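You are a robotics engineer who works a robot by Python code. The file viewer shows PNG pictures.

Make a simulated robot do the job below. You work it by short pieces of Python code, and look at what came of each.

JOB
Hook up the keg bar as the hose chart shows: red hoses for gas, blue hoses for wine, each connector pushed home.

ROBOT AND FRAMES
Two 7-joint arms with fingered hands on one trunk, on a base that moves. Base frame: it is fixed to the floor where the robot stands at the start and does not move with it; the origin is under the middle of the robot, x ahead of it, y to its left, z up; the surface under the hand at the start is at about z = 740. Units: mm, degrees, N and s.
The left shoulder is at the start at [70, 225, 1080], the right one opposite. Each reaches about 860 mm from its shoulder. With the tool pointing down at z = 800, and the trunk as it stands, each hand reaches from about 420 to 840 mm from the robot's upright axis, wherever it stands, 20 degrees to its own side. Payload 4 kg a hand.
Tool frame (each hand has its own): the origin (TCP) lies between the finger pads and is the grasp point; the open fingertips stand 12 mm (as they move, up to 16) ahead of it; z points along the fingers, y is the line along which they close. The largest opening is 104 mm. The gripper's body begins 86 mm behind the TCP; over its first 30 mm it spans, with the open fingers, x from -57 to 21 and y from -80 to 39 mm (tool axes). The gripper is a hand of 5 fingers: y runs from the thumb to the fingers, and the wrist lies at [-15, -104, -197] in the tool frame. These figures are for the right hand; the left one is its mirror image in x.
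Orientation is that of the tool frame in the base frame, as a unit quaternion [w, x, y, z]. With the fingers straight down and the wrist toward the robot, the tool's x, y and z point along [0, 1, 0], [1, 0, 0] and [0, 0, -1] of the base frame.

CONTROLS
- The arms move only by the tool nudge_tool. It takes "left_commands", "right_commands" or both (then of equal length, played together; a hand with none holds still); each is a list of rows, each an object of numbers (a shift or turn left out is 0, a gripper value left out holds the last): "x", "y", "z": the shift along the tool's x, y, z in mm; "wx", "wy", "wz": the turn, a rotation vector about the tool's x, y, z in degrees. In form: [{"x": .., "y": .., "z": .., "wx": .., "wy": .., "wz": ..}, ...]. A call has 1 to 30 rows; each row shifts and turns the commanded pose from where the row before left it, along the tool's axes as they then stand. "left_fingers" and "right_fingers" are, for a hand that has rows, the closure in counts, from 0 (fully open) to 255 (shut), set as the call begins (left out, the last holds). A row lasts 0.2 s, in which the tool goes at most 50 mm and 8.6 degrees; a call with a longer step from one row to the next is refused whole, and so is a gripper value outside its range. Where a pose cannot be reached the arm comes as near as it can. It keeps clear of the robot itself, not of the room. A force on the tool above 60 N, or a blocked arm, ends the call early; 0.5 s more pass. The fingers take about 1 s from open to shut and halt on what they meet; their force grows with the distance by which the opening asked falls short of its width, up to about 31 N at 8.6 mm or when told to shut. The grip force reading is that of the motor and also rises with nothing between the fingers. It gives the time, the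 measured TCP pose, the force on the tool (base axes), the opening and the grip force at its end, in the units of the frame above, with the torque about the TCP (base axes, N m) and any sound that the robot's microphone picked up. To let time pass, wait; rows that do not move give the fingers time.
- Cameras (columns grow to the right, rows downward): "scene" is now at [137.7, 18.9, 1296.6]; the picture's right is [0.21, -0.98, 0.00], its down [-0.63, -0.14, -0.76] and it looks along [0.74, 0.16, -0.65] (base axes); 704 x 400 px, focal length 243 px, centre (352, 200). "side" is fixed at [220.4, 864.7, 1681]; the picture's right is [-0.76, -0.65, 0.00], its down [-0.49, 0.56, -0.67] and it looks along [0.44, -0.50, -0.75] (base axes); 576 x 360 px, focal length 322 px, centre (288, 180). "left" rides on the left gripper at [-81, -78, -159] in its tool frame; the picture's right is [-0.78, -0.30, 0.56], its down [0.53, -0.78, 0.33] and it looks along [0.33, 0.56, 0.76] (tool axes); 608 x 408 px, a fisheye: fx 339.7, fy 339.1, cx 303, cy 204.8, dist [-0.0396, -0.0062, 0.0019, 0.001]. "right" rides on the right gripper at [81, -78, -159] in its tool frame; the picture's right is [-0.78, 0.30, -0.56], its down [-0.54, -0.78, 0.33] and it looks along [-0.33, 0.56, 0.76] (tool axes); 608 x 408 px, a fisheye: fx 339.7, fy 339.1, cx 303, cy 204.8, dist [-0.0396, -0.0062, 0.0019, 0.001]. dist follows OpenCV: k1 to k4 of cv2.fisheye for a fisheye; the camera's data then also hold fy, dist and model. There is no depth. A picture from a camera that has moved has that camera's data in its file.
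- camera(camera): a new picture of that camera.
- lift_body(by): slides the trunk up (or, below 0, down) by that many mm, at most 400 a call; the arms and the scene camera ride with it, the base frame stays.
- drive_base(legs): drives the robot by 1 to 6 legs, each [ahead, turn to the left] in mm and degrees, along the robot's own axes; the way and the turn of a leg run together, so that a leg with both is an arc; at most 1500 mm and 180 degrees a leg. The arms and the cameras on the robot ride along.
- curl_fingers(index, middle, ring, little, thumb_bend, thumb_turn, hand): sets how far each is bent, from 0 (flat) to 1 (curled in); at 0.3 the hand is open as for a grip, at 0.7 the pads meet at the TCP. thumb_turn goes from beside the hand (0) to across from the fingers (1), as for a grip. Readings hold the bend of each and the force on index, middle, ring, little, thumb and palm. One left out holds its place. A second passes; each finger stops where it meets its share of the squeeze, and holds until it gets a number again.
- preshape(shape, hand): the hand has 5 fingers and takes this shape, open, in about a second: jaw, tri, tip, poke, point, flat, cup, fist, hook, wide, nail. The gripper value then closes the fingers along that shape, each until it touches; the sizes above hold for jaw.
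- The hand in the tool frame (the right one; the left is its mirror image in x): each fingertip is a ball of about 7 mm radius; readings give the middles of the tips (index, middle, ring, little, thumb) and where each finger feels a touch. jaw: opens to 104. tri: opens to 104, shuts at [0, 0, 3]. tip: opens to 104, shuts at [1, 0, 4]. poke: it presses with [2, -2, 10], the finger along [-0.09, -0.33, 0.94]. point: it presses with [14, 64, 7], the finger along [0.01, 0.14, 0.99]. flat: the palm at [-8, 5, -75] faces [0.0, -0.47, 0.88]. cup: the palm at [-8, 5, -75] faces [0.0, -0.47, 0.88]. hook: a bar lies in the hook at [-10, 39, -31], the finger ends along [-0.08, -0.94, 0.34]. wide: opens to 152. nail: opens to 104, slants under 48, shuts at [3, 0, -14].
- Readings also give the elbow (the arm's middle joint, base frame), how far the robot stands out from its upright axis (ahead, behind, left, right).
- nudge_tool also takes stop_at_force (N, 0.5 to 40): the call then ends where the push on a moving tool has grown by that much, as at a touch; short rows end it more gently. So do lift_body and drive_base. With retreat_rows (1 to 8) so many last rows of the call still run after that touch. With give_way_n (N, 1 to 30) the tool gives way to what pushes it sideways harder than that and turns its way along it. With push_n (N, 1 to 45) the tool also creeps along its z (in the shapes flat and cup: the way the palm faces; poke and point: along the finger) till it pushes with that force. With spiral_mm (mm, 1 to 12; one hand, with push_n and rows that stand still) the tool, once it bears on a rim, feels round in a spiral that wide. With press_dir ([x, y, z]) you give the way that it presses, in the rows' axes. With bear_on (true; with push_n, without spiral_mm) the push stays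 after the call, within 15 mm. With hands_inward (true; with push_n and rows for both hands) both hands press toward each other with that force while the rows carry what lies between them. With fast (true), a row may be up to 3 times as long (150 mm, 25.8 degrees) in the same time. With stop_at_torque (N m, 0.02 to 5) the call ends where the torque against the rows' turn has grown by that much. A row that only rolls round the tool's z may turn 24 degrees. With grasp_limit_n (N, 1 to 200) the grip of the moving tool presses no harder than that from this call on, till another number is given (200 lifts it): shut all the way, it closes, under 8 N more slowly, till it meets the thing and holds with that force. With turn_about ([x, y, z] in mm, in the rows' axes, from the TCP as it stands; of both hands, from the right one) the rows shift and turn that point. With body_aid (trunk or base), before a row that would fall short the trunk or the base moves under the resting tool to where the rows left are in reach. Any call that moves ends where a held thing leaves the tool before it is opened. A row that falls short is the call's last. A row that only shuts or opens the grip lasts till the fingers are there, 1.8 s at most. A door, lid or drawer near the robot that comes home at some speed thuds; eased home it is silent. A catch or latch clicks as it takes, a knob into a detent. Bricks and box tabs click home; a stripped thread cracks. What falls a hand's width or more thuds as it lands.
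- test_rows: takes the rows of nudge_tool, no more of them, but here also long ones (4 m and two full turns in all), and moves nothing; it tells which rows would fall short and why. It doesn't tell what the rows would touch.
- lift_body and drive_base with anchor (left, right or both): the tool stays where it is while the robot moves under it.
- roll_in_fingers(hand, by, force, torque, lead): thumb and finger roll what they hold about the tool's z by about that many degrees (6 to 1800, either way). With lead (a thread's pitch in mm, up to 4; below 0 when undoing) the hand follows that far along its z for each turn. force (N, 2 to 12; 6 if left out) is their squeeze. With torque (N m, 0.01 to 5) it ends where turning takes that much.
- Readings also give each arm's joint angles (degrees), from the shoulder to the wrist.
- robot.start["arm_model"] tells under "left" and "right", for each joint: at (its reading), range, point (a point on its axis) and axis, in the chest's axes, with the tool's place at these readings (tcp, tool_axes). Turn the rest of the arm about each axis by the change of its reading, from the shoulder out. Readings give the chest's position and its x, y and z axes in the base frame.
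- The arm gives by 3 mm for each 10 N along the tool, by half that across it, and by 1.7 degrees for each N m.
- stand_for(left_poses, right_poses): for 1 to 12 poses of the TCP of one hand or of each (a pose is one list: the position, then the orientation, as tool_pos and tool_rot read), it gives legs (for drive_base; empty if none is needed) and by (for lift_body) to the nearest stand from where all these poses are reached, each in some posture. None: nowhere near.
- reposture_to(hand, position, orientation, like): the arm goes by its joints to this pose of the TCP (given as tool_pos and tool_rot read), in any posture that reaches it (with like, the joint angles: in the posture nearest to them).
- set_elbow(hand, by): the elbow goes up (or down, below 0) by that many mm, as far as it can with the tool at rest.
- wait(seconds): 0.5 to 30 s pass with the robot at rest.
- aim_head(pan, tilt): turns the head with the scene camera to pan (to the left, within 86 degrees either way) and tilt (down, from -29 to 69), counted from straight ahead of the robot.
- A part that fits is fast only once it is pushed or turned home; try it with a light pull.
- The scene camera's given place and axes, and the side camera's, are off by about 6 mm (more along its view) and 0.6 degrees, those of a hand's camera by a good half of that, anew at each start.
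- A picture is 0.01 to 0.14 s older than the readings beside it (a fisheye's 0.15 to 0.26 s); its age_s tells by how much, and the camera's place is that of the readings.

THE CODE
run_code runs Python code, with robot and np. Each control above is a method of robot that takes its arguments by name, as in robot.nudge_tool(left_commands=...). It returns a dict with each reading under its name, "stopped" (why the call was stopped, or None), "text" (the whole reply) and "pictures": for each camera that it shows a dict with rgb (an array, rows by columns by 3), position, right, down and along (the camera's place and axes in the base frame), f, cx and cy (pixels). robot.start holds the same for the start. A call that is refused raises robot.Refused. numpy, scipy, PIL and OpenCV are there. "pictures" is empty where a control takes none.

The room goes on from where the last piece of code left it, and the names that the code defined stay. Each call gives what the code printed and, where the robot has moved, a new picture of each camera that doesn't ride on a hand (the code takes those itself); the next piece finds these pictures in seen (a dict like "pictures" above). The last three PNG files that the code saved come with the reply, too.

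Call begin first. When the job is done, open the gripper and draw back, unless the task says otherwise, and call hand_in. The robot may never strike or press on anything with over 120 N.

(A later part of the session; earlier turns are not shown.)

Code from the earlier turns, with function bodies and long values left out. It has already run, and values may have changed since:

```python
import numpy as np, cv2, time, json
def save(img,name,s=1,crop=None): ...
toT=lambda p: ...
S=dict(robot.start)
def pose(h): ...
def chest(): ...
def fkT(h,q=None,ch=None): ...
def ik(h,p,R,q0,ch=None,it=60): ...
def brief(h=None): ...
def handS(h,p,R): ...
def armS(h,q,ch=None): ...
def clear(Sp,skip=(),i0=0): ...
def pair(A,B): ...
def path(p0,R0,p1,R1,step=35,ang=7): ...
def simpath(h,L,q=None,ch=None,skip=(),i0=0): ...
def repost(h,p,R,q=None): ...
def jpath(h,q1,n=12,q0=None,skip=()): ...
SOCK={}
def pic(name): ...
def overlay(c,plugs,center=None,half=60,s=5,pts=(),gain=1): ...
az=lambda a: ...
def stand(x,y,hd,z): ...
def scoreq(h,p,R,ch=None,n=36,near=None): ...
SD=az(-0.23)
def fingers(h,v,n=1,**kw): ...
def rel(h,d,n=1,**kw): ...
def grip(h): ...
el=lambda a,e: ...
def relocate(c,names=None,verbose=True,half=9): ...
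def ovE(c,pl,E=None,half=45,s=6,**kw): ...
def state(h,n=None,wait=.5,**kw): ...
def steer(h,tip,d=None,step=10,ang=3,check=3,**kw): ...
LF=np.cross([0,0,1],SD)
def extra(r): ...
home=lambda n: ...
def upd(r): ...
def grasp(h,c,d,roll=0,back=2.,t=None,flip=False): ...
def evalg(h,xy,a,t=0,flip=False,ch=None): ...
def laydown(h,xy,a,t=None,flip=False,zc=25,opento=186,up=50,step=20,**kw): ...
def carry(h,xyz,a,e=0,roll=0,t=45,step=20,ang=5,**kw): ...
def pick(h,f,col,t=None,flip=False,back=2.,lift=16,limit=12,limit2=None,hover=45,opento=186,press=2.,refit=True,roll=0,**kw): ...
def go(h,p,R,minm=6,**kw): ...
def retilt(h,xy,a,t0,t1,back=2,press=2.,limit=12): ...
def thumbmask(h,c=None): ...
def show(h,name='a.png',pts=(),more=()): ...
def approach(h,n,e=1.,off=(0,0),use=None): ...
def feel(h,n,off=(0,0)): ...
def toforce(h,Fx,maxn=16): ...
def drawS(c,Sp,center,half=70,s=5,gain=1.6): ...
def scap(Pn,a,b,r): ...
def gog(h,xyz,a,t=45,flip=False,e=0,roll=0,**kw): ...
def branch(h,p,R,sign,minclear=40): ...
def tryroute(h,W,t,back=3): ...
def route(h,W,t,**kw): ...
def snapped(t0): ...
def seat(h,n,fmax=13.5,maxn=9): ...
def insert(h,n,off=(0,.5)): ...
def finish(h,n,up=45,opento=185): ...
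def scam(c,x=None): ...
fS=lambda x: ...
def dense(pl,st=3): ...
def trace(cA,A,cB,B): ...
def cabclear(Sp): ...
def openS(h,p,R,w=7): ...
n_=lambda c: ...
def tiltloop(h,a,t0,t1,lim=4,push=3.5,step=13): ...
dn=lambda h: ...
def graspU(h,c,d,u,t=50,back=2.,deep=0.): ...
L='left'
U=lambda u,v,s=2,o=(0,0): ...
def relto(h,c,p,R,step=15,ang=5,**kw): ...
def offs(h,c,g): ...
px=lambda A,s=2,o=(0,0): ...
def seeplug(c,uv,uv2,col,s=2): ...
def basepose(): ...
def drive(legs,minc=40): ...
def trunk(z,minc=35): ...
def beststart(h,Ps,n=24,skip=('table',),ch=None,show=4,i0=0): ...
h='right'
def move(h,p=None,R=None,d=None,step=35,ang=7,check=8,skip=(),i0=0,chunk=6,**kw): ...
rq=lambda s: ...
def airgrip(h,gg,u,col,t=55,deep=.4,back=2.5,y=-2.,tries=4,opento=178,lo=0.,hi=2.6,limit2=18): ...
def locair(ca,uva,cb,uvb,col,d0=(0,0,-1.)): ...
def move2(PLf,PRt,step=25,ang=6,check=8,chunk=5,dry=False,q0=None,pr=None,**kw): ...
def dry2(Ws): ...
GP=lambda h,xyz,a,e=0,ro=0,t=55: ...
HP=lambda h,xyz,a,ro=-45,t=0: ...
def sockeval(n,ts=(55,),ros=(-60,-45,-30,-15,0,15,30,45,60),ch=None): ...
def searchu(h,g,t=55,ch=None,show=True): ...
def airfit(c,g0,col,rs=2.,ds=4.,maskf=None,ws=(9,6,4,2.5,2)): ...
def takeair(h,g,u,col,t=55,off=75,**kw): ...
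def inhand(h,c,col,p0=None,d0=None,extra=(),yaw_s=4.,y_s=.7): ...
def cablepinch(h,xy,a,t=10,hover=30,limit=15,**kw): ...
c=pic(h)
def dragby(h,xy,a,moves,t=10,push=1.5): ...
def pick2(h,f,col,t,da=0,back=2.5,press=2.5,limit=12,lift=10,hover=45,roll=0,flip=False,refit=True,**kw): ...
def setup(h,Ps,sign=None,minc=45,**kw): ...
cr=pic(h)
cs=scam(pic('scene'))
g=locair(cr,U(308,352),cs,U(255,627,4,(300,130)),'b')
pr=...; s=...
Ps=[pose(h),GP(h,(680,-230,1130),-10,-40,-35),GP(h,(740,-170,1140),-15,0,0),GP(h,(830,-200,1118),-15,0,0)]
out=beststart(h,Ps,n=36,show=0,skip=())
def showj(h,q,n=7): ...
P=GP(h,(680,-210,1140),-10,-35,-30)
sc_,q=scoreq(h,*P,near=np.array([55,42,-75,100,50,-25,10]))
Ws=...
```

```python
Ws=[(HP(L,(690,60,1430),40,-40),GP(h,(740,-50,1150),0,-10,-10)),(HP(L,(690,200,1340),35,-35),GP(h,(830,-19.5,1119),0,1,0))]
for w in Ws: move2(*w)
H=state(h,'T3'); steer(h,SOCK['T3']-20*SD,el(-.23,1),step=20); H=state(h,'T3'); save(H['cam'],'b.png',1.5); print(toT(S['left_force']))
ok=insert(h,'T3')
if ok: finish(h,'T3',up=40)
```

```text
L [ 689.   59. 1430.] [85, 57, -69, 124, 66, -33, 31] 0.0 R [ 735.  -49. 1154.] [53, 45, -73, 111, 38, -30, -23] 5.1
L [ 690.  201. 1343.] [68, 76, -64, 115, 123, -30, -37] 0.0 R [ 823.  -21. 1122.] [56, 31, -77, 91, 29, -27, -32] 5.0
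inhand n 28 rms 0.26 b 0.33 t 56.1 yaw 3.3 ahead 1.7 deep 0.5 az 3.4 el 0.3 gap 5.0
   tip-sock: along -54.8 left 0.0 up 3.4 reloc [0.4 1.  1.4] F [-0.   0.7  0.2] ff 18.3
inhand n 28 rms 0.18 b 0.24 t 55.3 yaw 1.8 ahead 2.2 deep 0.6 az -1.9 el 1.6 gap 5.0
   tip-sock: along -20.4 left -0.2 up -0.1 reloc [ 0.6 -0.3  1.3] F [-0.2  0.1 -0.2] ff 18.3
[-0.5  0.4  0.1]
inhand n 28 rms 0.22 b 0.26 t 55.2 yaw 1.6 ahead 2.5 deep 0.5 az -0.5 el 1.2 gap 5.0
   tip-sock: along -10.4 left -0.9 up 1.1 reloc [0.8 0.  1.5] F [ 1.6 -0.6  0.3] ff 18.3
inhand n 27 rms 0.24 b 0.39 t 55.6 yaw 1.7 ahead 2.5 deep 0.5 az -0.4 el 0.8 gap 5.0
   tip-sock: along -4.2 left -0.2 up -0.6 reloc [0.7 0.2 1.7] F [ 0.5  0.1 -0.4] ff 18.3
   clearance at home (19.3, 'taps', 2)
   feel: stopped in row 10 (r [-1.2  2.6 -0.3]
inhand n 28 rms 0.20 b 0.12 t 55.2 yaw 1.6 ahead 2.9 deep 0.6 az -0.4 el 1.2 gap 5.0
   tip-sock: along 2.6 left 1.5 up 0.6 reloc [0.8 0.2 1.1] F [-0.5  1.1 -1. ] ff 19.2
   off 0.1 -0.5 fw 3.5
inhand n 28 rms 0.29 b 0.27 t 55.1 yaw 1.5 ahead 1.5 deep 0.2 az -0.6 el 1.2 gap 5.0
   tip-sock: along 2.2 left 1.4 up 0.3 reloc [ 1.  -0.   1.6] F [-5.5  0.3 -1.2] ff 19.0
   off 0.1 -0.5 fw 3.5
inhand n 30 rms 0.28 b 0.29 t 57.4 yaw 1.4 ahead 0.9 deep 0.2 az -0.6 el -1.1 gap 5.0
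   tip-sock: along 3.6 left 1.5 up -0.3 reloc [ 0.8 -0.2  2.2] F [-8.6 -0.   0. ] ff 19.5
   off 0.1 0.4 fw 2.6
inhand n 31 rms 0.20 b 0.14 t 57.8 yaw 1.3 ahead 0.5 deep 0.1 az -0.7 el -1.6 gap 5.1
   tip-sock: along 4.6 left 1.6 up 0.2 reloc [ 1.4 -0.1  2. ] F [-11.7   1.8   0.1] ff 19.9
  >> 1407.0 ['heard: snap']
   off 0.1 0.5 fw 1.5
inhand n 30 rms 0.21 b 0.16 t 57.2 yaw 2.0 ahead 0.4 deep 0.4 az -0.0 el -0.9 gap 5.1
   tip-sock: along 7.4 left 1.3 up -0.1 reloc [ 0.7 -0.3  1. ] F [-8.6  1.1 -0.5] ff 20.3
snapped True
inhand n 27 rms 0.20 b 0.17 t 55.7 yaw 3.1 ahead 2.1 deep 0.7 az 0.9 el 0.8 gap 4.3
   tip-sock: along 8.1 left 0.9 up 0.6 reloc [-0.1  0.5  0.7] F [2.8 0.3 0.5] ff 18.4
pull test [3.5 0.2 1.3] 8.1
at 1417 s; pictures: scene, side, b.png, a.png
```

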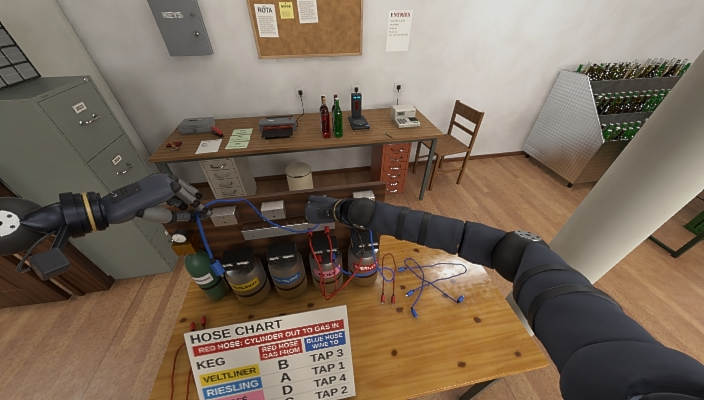

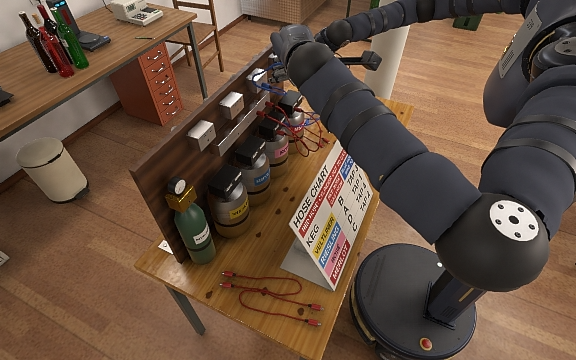

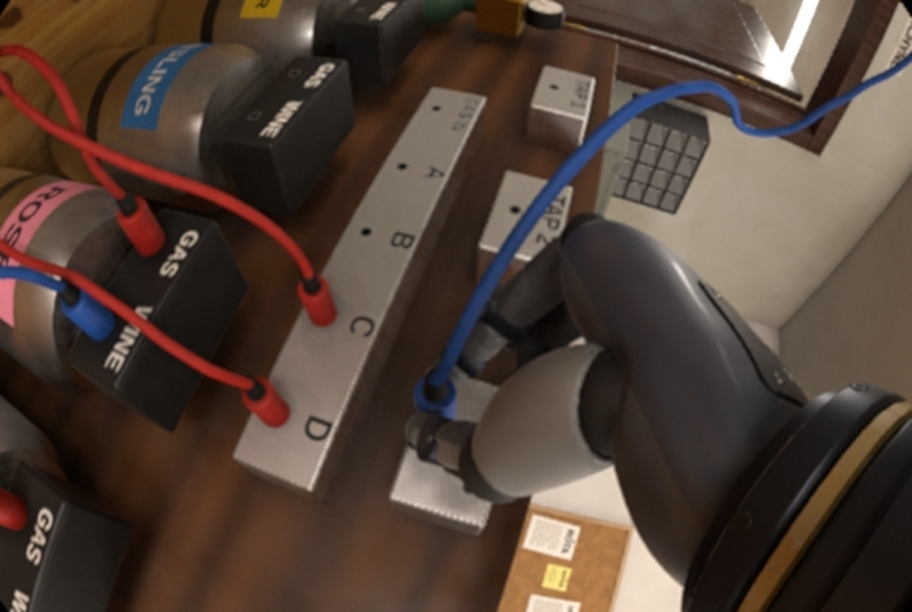

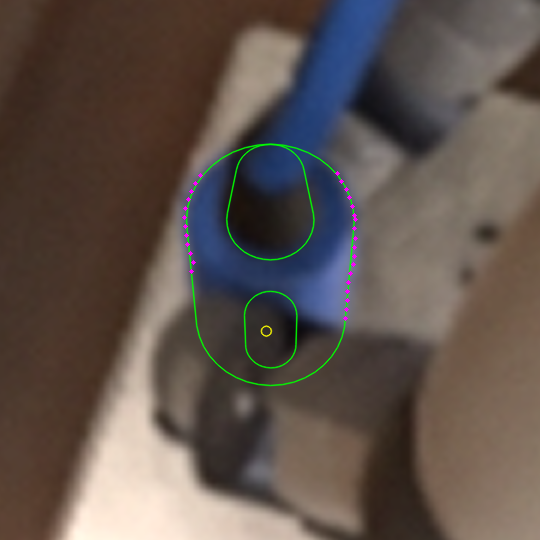

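```python
r=rel(h,(-15,-25,30),3,stop_at_force=3); move(h,d=(-110,-90,0)); brief()
for st in [(170,0,0,1430),(170,0,20,1430),(170,0,20,1330),(170,0,30,1380),(230,0,25,1400),(170,200,0,1430),(170,200,15,1400)]:
    print(st,[(n,round(scoreq(h,*grasp(h,home(n)[0],SD,0,t=55,back=3),ch=stand(*st),n=18)[0])) for n in ('W1','G2','A','W2','T1','G1','B','IN','OUT','T2')])
```

```text
left p [ 692.   201.8 1342.1] F [ 0.6 -0.2 -0.1] gap 0.0 ff [0.0, 0.0, 0.1, 0.0, 0.0, 0.0] q [68, 76, -64, 115, 123, -30, -37] el [ 333.  544. 1409.]
right p [ 735.8 -130.1 1186.8] F [ 0.2 -0.8  0.8] gap 28.8 ff [0.0, 0.0, 0.1, 0.0, 0.1, 0.1] q [54, 57, -72, 120, 30, -31, -26] el [ 404. -490. 1327.]
(170, 0, 0, 1430) [('W1', -99), ('G2', 15), ('A', 15), ('W2', 25), ('T1', -99), ('G1', -99), ('B', 27), ('IN', -99), ('OUT', -99), ('T2', 24)]
(170, 0, 20, 1430) [('W1', 27), ('G2', 36), ('A', 45), ('W2', 37), ('T1', 30), ('G1', 14), ('B', 45), ('IN', 37), ('OUT', -99), ('T2', 45)]
(170, 0, 20, 1330) [('W1', 33), ('G2', 34), ('A', 45), ('W2', 34), ('T1', 33), ('G1', 26), ('B', 45), ('IN', 43), ('OUT', -99), ('T2', 45)]
(170, 0, 30, 1380) [('W1', 36), ('G2', 37), ('A', 45), ('W2', 37), ('T1', 45), ('G1', 35), ('B', 45), ('IN', 45), ('OUT', 15), ('T2', 45)]
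(230, 0, 25, 1400) [('W1', 38), ('G2', 40), ('A', 45), ('W2', 40), ('T1', 42), ('G1', 31), ('B', 45), ('IN', 45), ('OUT', 8), ('T2', 41)]
(170, 200, 0, 1430) [('W1', 33), ('G2', 36), ('A', 45), ('W2', 38), ('T1', 33), ('G1', 25), ('B', 45), ('IN', 38), ('OUT', 7), ('T2', 45)]
(170, 200, 15, 1400) [('W1', 35), ('G2', 35), ('A', 45), ('W2', 40), ('T1', 45), ('G1', 35), ('B', 45), ('IN', 45), ('OUT', 33), ('T2', 45)]
at 1420 s; pictures: scene, side
```

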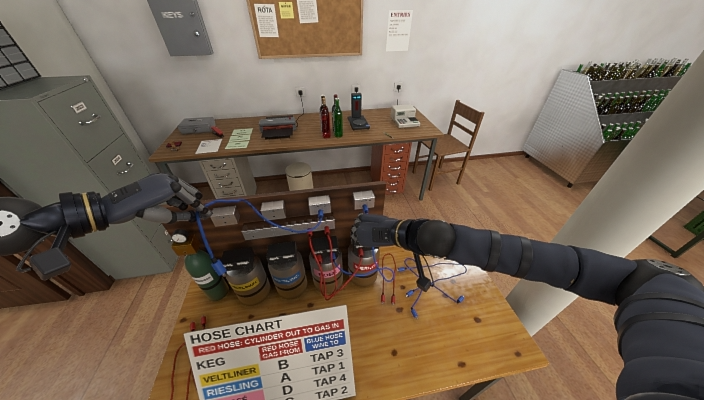

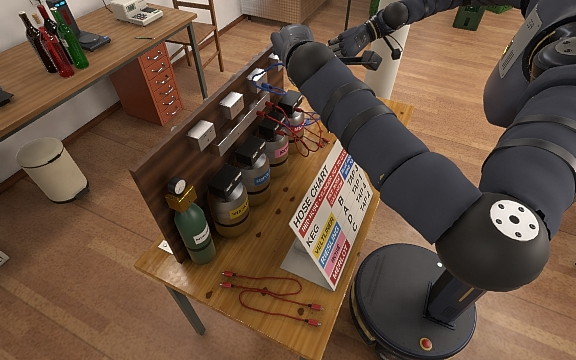

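```python
move(L,*HP(L,(740,190,1270),45,-35),step=20)
r=upd(robot.drive_base(legs=[[0,25]],anchor='both')); print(r['stopped'],np.round(basepose(),1)); brief()
PR=graspU(h,(715,50,1150),(0,0,-1),az(-55)); print(simpath(h,path(*pose(h),*PR))); fingers(h,170,1); move(h,*PR); upd(robot.wait(seconds=1.5))
cr=relocate(pic(h)); cs=scam(pic('scene')); save(cr,'a.png',2); save(cs,'b.png',4,crop=(250,150,450,350))
```

```text
None [ 172.7    0.7   25.4 1436.9]
left p [ 737.7  192.  1269.8] F [ 0.4 -0.4 -0.2] gap 0.0 ff [0.0, 0.0, 0.0, 0.0, 0.1, 0.0] q [72, 29, -75, 89, 102, -27, -30] el [ 332.  487. 1349.]
right p [ 735.8 -129.9 1186.9] F [0.2 1.  0. ] gap 28.8 ff [0.0, 0.0, 0.0, 0.1, 0.0, 0.1] q [30, 98, -65, 135, -21, -26, 35] el [ 465. -472. 1466.]
{'ok': True, 'clear': (93.7, 'plugs', 7), 'self': 184, 'pair': 137, 'margin': 9, 'q': array([ 35. ,  63.6, -47.6, 108.6,  84. , -38. ,  32.3])}
reloc right ['T1', 'T2', 'IN'] [-1.   0.4 -0.7] [-5.  1.  2.] rms 0.08
at 1436 s; pictures: scene, side, a.png, b.png
```

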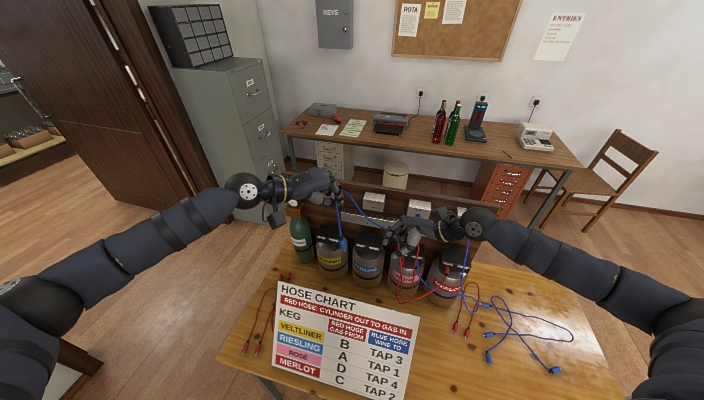

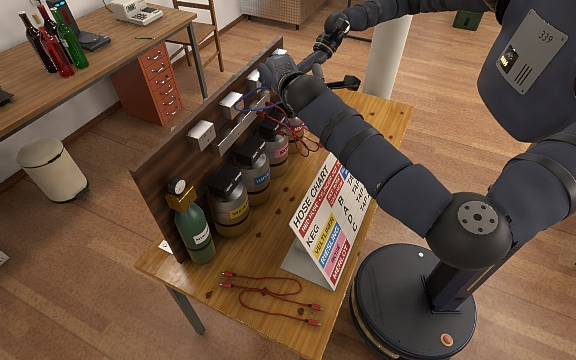

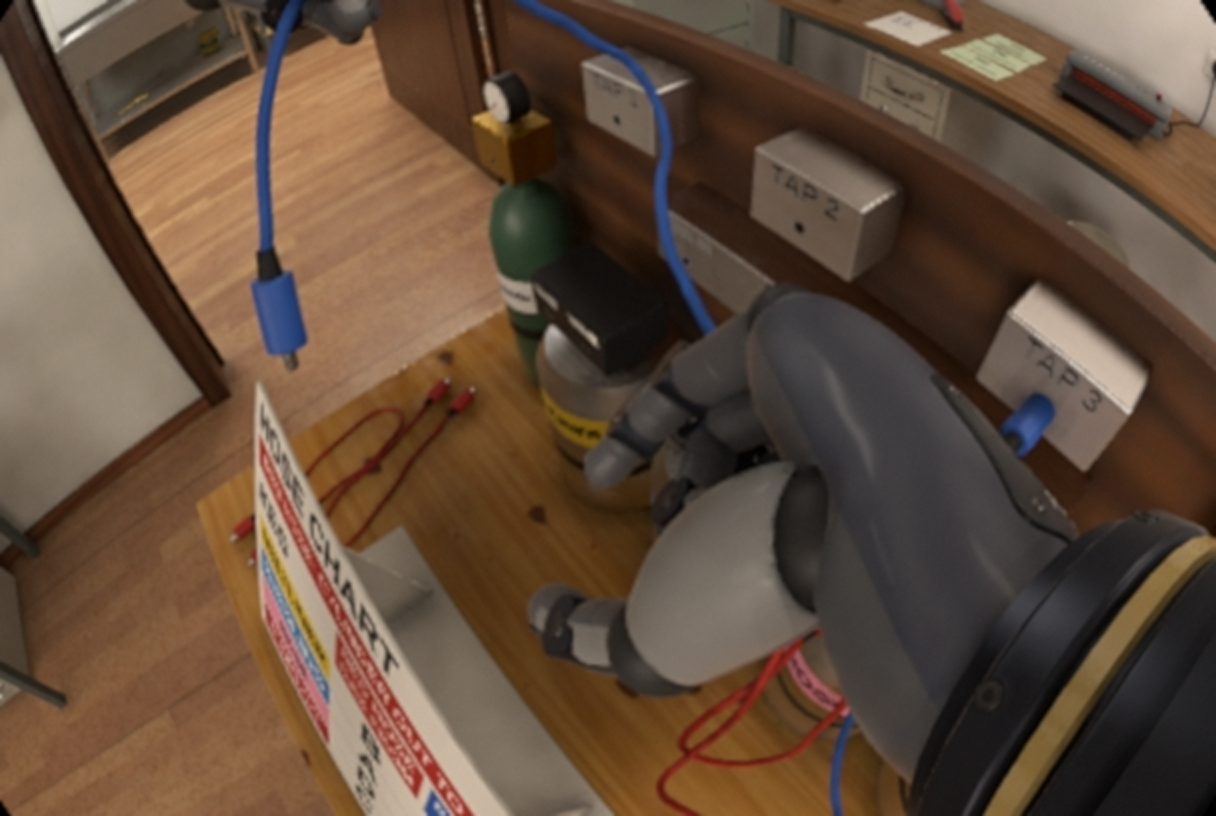

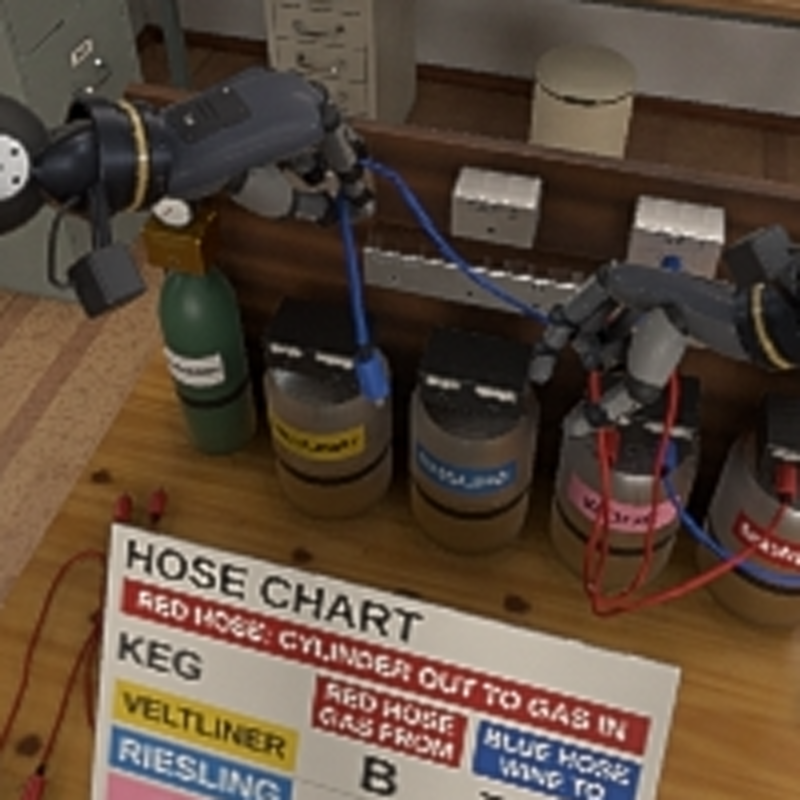

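```python
g=locair(cr,U(279,313),cs,U(372,378,4,(250,150)),'b'); out=searchu(h,g)
ok=takeair(h,g,az(-55),'b'); print(ok)
def letgo(hh,back=55,d=(0,0,0),a=None):
    fingers(hh,110,4); p_,R_=pose(hh)
    r=move(hh,p_+[0,0,-12]-R_[:,1]*12,step=20,stop_at_force=3)
    r=move(hh,pose(hh)[0]-R_[:,2]*back+d,step=20,stop_at_force=3); print('letgo',toT(S[hh+'_force']),r['stopped']); c=pic(hh); save(c,'b.png',1.5)
if ok: letgo(L); H=state(h)
```

```text
tri [ 672.6  164.2 1188.2] [0.6, 0.6] fit [ 672.9  165.  1188.8] [-0.2 -0.  -1. ] 0.19 66
31 u az -61 el -4 pair,clear,score,cab (26, 172, 35, 252, [42, 38, -42, 109, 62, -70, 62])
28 u az -75 el -1 pair,clear,score,cab (34, 180, 29, 255, [45, 39, -48, 115, 48, -75, 84])
27 u az -119 el 9 pair,clear,score,cab (39, 182, 28, 272, [97, 27, -109, 116, -124, 86, -19])
24 u az -90 el 3 pair,clear,score,cab (42, 181, 25, 259, [50, 37, -56, 119, 38, -85, 105])
24 u az -105 el 6 pair,clear,score,cab (50, 182, 25, 266, [76, 37, -85, 119, 43, -87, 136])
21 u az -135 el 12 pair,clear,score,cab (19, 182, 23, 271, [112, 12, -124, 110, -106, 81, -2])
near [ 676.1  169.2 1190.9] [-0.2 -0.2 -1. ] 0.23 62
tri [ 676.   165.8 1195.5] [1.1, 1.1] shift [-0.1 -3.5  4.6]
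   0.54 64 {'t': 48.3, 'yaw': -1.4, 'ahead': 1.4, 'deep': 3.3, 'y': -6.5}
   0.17 62 {'t': 53.8, 'yaw': -3.1, 'ahead': 1.8, 'deep': 0.9, 'y': -3.3}
inhand n 29 rms 0.15 b 0.09 t 55.9 yaw 0.1 ahead 4.4 deep -0.8 az -129.1 el -71.1 gap 12.1
right t 1447.6 gap 12.1 [10.9, 0.0, 0.0, 0.0, 11.1, 0.0] tips [[2.1, 10.6, 4.1], [-9.3, -1.5, -59.4], [0.4, -14.4, 1.7]] touch [[3.0, 6.4, 5.0], None, None, None, [2.1, -9.8, 3.2]]
   0.46 58 {'t': 54.5, 'yaw': -2.1, 'ahead': 1.3, 'deep': 0.7, 'y': -3.8}
relocate: too few 1
inhand n 28 rms 0.10 b 0.12 t 56.2 yaw 2.5 ahead 4.0 deep 0.0 az -127.8 el -73.5 gap 11.7
right t 1453.8 gap 11.7 [10.7, 0.1, 0.0, 0.0, 10.2, 0.1] tips [[1.4, 10.5, 4.4], [-8.4, -2.2, -58.9], [0.0, -15.0, 3.3]] touch [[0.6, 5.8, 3.3], None, None, None, [1.3, -10.4, 3.8]]
True
Traceback (most recent call last):
  File "code216", line 7, in <module>
    if ok: letgo(L); H=state(h)
           ~~~~~^^^
  File "code216", line 5, in letgo
    r=move(hh,p_+[0,0,-12]-R_[:,1]*12,step=20,stop_at_force=3)
  File "code167", line 10, in move
    if s['clear'][0]<check or s['pair']<8: raise Exception('clearance at row %d %s'%(i,s))
                                           ^^^^^^^^^^^^^^^^^^^^^^^^^^^^^^^^^^^^^^^^^^^^^^^
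Exception: clearance at row 0 {'ok': True, 'clear': (189.2, 'taps', 0), 'self': 184, 'pair': -1, 'margin': 53, 'q': array([ 69.2,  30.8, -74.7,  90.1, 102.7, -26.1, -32.2])}
at 1456 s; pictures: scene, side, a.png
```

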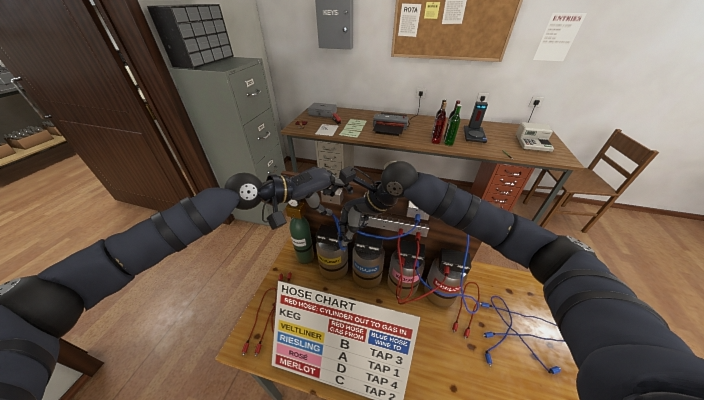

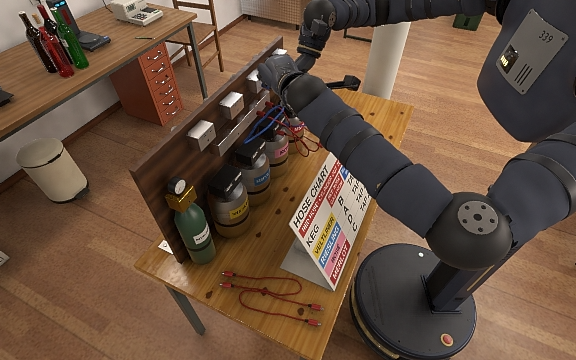

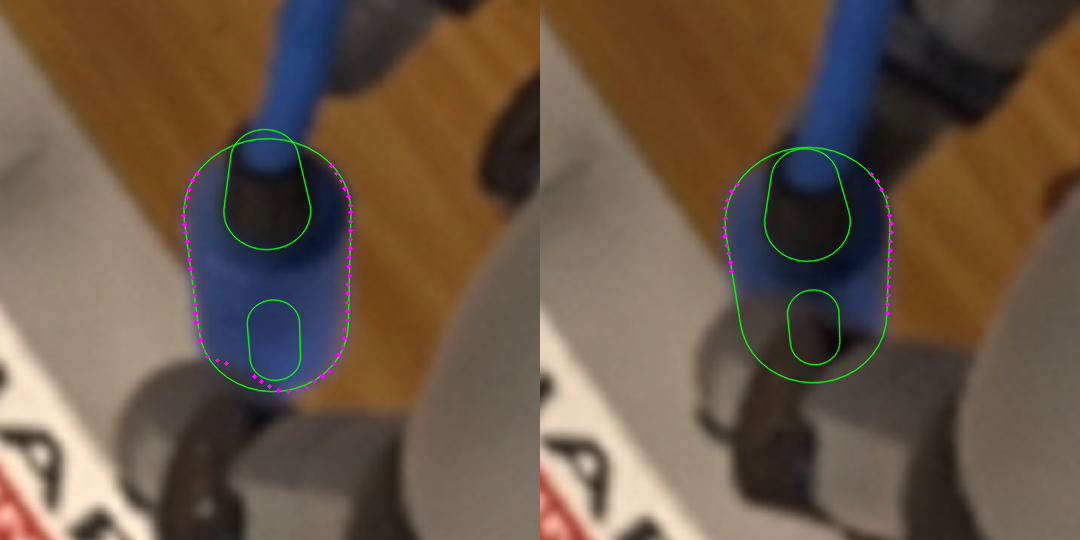

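```python
brief(); cl=pic(L); save(cl,'b.png',1.5); AR=armS(h,S['right_joint angles']); p_,R_=pose(L)
A=handS(L,p_,R_); D=np.linalg.norm(A[:,None,:3]-AR[None,:,:3],axis=2)-A[:,None,3]-AR[None,:,3]; print(np.unravel_index(D.argmin(),D.shape),D.min())
for nm,d in (('-z',-R_[:,2]),('left',LF),('-z+left',(-R_[:,2]+LF)/1.8),('-y',-R_[:,1])): print(nm,d,[round(pair(handS(L,p_+d*s,R_),AR)) for s in (0,10,20,40,60)])
```

```text
left p [ 736.7  191.3 1270.8] F [-0.5  0.4  0.5] gap 60.3 ff [0.1, 0.1, 0.0, 0.0, 0.1, 0.0] q [72, 29, -75, 89, 102, -27, -30] el [ 331.  485. 1349.]
right p [ 678.8  166.8 1195.9] F [0.3 0.3 0.4] gap 10.3 ff [7.0, 0.0, 0.0, 0.1, 6.8, 0.0] q [60, 38, -59, 101, 71, -73, 58] el [ 629. -242. 1314.]
(np.int64(1), np.int64(4)) 6.882127007654173
-z [-0.4  0.4  0.8] [7, 15, 23, 35, 37]
left [ 0.  1. -0.] [7, 16, 23, 37, 54]
-z+left [-0.2  0.8  0.5] [7, 16, 25, 40, 57]
-y [-0.6  0.6 -0.6] [7, 8, 5, 10, 23]
at 1456 s; pictures: b.png
```

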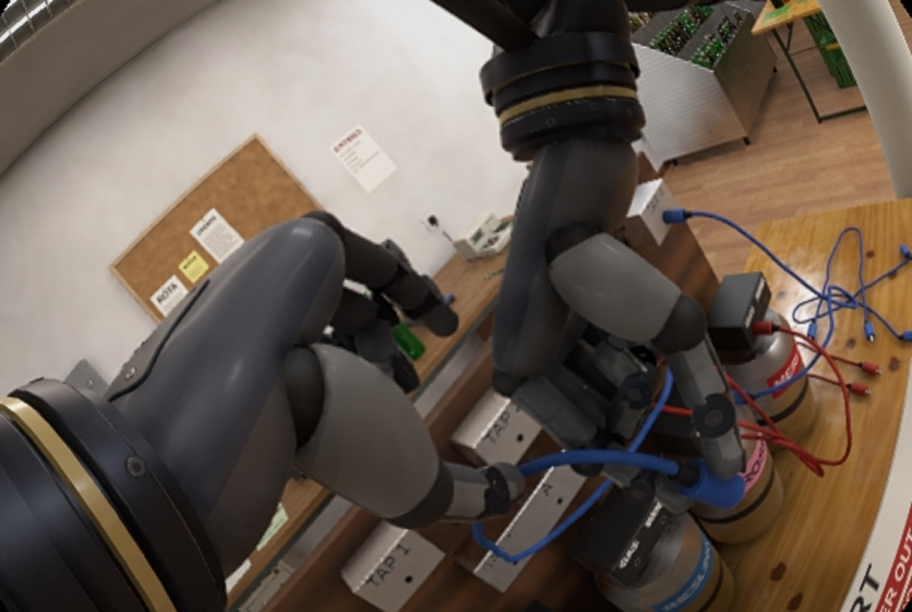

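```python
import inspect, time
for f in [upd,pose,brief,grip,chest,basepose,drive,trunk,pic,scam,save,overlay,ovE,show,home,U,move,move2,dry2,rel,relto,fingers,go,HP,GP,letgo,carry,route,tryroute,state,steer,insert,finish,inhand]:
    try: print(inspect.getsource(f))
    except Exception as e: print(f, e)
```

```text
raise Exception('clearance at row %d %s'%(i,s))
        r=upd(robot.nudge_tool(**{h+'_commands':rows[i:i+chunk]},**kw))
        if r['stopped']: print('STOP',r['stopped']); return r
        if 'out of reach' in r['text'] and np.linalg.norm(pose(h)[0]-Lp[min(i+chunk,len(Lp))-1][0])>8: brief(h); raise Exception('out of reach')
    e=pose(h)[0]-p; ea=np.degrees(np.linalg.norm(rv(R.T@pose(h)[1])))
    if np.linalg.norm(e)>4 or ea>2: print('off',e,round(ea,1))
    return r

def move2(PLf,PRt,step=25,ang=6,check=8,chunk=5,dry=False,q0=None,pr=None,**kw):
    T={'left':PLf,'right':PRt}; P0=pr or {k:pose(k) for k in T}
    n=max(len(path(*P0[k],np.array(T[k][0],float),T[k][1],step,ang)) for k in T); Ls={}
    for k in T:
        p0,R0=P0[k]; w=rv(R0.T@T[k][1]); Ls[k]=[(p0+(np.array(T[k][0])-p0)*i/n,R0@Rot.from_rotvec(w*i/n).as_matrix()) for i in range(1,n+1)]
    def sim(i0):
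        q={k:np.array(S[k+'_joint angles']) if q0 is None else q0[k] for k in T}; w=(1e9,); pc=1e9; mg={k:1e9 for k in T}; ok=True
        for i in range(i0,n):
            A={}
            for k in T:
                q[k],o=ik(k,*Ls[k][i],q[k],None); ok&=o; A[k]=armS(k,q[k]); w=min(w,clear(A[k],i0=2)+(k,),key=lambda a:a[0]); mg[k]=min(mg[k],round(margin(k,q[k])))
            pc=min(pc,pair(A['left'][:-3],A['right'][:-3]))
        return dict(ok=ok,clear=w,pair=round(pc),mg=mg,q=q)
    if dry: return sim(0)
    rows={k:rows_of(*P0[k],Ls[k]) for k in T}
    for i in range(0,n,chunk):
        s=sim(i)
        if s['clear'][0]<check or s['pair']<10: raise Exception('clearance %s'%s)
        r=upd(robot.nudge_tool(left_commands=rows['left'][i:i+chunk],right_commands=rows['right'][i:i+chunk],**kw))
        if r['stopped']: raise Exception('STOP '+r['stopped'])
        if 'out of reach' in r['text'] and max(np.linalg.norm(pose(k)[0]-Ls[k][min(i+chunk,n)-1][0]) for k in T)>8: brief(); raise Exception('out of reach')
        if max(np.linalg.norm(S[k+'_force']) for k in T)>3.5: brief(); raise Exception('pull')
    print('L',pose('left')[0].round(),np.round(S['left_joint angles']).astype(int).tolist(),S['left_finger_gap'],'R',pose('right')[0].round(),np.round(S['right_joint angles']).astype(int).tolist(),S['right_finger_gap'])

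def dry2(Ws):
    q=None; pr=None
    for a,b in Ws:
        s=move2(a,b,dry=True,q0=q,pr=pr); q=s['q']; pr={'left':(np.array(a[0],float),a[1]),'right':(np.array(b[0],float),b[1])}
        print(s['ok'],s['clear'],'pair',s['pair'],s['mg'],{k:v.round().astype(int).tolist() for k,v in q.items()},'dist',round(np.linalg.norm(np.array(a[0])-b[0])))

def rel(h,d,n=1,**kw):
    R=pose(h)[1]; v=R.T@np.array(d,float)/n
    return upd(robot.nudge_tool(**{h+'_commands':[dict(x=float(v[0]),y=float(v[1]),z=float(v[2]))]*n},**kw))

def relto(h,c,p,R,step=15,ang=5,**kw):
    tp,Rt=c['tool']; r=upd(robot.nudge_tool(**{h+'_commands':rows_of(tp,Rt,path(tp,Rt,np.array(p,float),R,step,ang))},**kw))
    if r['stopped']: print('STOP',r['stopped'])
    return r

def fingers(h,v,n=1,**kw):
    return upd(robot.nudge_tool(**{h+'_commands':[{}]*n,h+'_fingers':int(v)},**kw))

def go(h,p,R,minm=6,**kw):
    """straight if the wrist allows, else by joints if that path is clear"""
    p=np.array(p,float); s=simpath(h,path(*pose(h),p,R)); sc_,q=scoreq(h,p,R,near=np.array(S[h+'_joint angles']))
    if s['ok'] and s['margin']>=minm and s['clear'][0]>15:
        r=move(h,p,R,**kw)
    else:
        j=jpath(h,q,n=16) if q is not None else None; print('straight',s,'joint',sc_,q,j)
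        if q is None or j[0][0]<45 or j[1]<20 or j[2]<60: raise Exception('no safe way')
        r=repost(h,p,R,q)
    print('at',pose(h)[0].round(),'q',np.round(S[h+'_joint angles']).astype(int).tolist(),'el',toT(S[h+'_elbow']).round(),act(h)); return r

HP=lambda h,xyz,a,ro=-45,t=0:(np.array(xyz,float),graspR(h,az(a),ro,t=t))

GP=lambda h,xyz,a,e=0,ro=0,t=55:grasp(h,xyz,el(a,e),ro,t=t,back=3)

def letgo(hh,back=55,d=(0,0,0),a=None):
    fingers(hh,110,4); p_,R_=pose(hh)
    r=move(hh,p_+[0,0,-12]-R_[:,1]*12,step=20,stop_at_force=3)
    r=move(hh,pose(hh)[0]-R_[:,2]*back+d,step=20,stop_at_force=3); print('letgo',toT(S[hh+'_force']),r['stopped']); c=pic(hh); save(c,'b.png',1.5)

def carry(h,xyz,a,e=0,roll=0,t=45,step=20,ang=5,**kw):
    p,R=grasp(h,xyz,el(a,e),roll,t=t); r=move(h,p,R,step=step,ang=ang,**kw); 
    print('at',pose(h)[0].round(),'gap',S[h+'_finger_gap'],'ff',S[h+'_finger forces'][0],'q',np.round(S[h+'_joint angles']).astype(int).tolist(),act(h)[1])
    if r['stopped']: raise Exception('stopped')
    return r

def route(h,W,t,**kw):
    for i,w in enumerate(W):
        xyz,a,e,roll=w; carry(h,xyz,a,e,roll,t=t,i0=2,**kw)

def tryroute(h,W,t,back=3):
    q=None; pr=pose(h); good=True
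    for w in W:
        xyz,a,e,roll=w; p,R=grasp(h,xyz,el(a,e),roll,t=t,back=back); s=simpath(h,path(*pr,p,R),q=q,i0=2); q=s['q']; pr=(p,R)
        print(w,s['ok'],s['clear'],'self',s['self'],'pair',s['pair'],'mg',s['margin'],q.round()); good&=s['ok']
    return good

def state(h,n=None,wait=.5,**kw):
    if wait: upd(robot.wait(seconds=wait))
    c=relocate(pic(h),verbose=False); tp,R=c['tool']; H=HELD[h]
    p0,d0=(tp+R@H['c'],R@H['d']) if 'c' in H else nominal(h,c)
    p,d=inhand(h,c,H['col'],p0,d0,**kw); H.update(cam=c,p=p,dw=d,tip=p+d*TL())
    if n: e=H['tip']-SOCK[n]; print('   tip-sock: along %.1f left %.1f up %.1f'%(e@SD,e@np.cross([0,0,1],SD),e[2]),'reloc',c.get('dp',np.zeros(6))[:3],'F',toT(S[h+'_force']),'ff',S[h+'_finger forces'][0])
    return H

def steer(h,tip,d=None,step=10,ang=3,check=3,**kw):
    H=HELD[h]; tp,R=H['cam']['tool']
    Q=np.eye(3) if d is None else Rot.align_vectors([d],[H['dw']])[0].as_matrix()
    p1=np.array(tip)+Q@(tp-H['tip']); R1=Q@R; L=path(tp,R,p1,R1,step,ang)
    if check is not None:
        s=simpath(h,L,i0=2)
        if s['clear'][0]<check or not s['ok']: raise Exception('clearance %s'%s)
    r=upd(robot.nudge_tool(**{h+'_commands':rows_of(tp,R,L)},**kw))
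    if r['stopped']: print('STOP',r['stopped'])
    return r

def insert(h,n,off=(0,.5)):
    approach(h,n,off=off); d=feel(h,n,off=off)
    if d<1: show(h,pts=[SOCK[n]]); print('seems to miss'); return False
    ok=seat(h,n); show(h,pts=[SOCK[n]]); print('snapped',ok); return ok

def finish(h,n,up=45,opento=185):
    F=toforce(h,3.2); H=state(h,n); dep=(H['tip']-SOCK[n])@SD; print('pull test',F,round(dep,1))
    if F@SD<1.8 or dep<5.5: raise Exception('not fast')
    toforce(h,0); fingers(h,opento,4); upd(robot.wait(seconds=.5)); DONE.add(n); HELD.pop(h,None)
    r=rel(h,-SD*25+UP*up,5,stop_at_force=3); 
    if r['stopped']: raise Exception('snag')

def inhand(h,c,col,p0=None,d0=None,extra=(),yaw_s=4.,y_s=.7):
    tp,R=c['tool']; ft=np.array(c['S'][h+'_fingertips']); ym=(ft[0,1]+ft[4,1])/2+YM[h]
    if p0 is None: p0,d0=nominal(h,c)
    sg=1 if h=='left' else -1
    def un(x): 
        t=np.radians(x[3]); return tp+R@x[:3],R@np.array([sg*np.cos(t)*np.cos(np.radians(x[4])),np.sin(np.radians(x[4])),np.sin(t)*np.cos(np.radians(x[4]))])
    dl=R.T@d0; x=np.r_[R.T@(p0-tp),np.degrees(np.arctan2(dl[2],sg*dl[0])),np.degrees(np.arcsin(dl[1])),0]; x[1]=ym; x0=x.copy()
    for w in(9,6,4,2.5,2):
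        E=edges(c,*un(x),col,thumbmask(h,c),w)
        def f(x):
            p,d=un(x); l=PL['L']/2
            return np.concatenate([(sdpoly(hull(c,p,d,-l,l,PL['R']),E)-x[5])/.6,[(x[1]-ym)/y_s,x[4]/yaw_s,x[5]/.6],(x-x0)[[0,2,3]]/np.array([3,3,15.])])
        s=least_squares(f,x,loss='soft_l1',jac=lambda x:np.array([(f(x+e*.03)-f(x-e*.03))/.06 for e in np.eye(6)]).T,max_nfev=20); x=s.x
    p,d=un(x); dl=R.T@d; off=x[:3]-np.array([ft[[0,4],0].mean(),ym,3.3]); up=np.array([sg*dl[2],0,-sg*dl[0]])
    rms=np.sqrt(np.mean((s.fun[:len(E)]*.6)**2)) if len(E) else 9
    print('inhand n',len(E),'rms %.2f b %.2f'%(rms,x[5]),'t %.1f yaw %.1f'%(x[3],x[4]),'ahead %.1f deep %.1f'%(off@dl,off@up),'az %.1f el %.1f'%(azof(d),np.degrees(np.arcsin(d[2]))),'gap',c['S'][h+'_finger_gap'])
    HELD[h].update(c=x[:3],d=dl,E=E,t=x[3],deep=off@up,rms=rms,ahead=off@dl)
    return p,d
at 1456 s; pictures: none, as the robot has not moved
```

```python
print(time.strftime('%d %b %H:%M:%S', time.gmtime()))
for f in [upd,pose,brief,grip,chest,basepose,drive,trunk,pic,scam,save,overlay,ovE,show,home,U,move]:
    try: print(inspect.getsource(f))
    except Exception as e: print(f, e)
c=pic(L); save(c,'a.png',1.5); c=pic(h); save(c,'b.png',1.5); s=scam(); save(s,'c.png',1.5)
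```

```text
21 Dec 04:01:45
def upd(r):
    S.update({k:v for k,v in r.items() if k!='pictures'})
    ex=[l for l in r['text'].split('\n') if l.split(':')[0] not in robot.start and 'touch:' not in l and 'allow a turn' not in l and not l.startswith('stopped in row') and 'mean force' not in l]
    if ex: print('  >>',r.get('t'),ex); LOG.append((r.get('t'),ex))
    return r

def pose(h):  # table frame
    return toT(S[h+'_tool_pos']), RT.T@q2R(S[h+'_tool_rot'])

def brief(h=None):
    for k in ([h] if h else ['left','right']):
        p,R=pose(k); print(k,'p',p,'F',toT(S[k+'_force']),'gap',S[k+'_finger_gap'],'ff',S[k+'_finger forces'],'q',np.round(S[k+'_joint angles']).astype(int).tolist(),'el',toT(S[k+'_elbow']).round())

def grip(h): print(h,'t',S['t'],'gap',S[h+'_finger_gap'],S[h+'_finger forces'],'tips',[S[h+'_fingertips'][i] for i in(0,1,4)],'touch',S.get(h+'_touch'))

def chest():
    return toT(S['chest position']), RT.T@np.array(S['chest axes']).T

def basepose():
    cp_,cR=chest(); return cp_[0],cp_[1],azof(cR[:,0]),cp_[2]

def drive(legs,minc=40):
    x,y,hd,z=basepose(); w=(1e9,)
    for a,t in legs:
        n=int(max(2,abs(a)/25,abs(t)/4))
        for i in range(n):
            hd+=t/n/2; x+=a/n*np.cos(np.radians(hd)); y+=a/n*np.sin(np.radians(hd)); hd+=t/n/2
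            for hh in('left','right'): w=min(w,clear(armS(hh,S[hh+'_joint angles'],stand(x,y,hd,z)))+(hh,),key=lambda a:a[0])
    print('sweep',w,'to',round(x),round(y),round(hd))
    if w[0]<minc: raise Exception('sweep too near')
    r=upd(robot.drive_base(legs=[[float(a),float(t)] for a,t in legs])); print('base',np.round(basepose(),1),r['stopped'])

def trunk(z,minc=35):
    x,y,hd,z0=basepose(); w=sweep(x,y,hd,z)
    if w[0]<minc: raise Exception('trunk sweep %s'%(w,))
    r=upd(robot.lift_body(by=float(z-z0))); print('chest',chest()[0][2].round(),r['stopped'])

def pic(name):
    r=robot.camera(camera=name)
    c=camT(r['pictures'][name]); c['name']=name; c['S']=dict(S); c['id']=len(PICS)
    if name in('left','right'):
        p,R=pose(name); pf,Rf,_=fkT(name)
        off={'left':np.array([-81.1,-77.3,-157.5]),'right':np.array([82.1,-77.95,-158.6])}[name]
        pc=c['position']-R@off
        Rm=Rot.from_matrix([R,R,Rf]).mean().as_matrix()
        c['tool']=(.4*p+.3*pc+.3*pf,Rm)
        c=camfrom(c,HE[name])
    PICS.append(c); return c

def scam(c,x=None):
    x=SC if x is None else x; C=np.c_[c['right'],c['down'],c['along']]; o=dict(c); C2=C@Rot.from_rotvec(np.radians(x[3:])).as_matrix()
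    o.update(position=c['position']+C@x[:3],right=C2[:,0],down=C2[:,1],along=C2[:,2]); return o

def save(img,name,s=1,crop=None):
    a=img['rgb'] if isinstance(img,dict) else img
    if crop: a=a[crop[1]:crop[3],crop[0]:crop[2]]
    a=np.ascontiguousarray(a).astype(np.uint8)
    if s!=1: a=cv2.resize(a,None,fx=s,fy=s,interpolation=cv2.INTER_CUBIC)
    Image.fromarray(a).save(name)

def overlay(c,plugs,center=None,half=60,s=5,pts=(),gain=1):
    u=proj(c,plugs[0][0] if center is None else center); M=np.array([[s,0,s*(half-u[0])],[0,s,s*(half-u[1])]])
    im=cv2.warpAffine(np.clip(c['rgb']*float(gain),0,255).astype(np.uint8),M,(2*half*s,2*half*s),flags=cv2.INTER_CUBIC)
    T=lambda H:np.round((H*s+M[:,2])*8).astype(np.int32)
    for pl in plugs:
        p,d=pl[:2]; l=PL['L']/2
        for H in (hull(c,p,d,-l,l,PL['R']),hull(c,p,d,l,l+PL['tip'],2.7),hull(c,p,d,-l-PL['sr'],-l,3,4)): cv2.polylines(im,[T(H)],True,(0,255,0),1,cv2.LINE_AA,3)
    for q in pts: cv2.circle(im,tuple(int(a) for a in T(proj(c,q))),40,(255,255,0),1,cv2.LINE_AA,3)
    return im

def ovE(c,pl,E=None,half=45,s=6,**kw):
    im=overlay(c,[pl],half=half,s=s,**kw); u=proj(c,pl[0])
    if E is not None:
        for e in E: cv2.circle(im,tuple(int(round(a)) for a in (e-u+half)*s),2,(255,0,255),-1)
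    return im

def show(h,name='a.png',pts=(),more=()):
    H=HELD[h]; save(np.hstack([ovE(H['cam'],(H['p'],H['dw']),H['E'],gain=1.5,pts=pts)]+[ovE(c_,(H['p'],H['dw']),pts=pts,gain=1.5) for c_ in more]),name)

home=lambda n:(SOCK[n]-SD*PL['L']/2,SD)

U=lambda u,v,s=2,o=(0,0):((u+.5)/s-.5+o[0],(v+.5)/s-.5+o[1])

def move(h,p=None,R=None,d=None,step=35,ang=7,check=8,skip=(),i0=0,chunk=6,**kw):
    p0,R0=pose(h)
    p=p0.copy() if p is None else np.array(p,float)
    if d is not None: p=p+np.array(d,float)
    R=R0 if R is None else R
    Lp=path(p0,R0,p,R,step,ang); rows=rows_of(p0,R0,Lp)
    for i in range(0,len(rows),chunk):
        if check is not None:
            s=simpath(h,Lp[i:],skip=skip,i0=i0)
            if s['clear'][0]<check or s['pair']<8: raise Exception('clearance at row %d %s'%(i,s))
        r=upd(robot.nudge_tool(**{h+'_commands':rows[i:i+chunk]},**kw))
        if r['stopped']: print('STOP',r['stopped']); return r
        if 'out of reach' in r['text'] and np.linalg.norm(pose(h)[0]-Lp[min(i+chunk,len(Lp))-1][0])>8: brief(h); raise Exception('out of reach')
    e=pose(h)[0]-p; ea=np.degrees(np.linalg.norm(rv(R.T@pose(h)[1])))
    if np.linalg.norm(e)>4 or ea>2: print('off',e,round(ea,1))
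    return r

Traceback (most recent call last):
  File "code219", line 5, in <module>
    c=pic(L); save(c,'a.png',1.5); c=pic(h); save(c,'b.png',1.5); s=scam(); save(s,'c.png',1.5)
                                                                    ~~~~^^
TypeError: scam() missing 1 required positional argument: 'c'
at 1456 s; pictures: a.png, b.png
```

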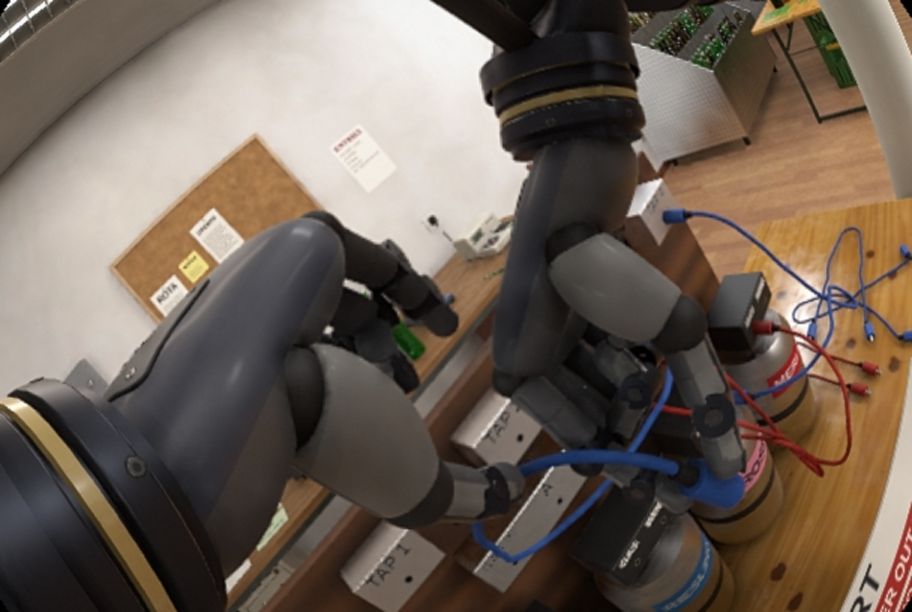

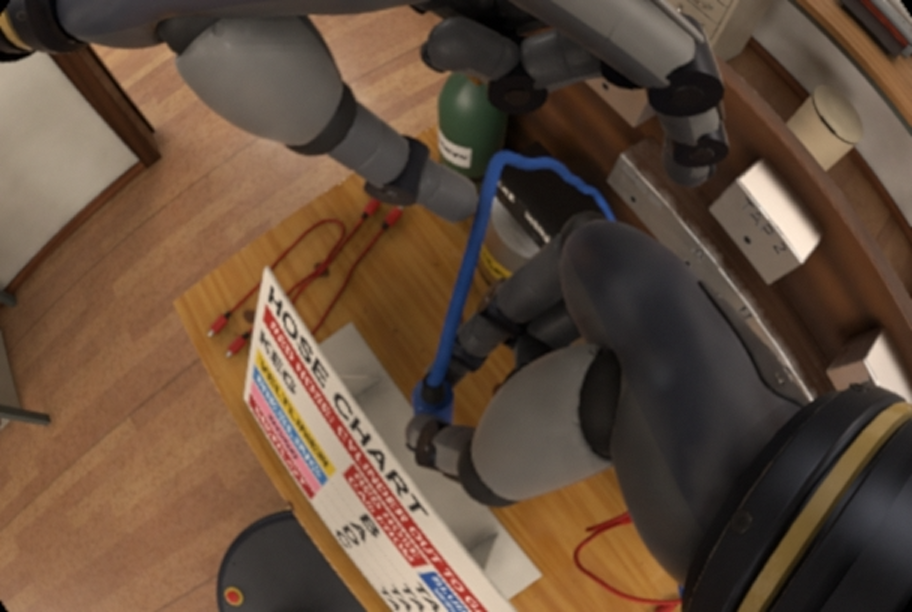

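```python
p_,R_=pose(L); print(R_.round(2)); grip(h)
fingers(h,255,1,grasp_limit_n=26); grip(h)
dirn=(-R_[:,2]+np.array([0,1,0]))/1.8; print(dirn)
for dd in (10,20,40,70):
    q,o=ik(L,p_+dirn*dd,R_,np.array(S['left_joint angles']),None); print(dd,o,round(pair(armS(L,q)[:-3],armS(h,S['right_joint angles'])[:-3])),clear(armS(L,q),i0=2))
```

```text
[[ 0.7  0.6  0.4]
 [ 0.7 -0.6 -0.4]
 [-0.   0.6 -0.8]]
right t 1456.2 gap 10.3 [7.0, 0.0, 0.0, 0.1, 6.8, 0.0] tips [[0.8, 10.7, 4.4], [-8.4, -2.2, -58.9], [-0.1, -14.7, 3.1]] touch [[1.5, 6.5, 4.4], None, None, None, [0.2, -10.3, 4.0]]
right t 1457.0 gap 10.0 [10.5, 0.0, 0.0, 0.0, 10.1, 0.0] tips [[0.8, 10.7, 4.4], [-8.4, -2.2, -58.9], [1.5, -15.1, 4.6]] touch [[1.1, 6.4, 3.7], None, None, None, [2.0, -10.1, 4.6]]
[-0.2  0.8  0.5]
10 True 16 (213.4, 'taps', 2)
20 True 25 (219.0, 'taps', 2)
40 True 40 (229.0, 'taps', 2)
70 True 66 (241.5, 'taps', 2)
at 1457 s; pictures: scene, side
```

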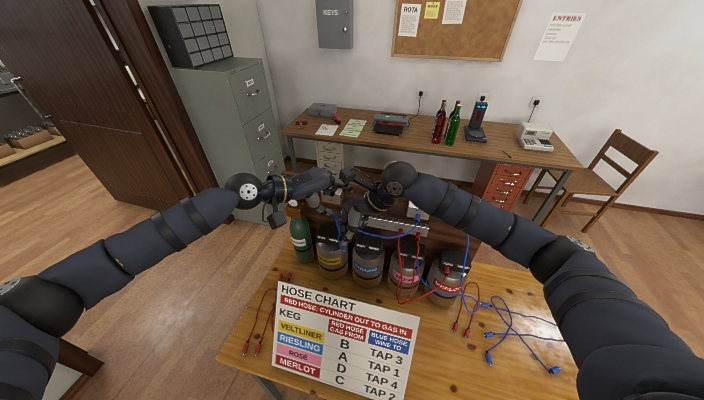

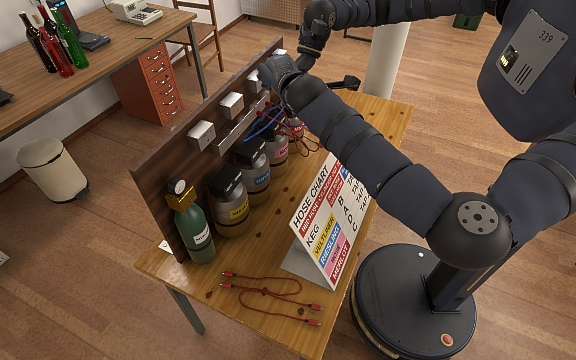

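```python
r=move(L,p_+dirn*45,step=15,check=None,stop_at_force=3); print(toT(S['left_force']),r['stopped']); grip(h)
c=pic(h); save(c,'b.png',1.5); c2=pic(L); save(c2,'a.png',1.5)
print(tryroute(h,[((720,200,1120),-10,-35,-20),((780,250,1030),0,-5,0),((798,256,975),0,0,0)],55))
```

```text
[-0.3 -0.   0.1] None
right t 1459.5 gap 8.1 [10.6, 0.0, 0.0, 0.1, 10.5, 0.0] tips [[0.6, 9.6, 4.0], [-8.4, -2.2, -58.9], [2.9, -14.3, 3.5]] touch [[0.3, 6.2, 3.3], None, None, None, [3.8, -10.2, 4.0]]
((720, 200, 1120), -10, -35, -20) True (132.8, 'chart', 10) self 181 pair 38 mg 35 [ 56.  36. -77. 108.  17. -53.  37.]
((780, 250, 1030), 0, -5, 0) True (53.0, 'chart', 18) self 148 pair 70 mg 40 [ 58.  21. -92.  81.  -1. -43.  19.]
((798, 256, 975), 0, 0, 0) True (-7.6, 'chart', 18) self 122 pair 130 mg 38 [ 51.  15. -90.  66. -17. -37.  26.]
True
at 1460 s; pictures: scene, side, b.png, a.png
```

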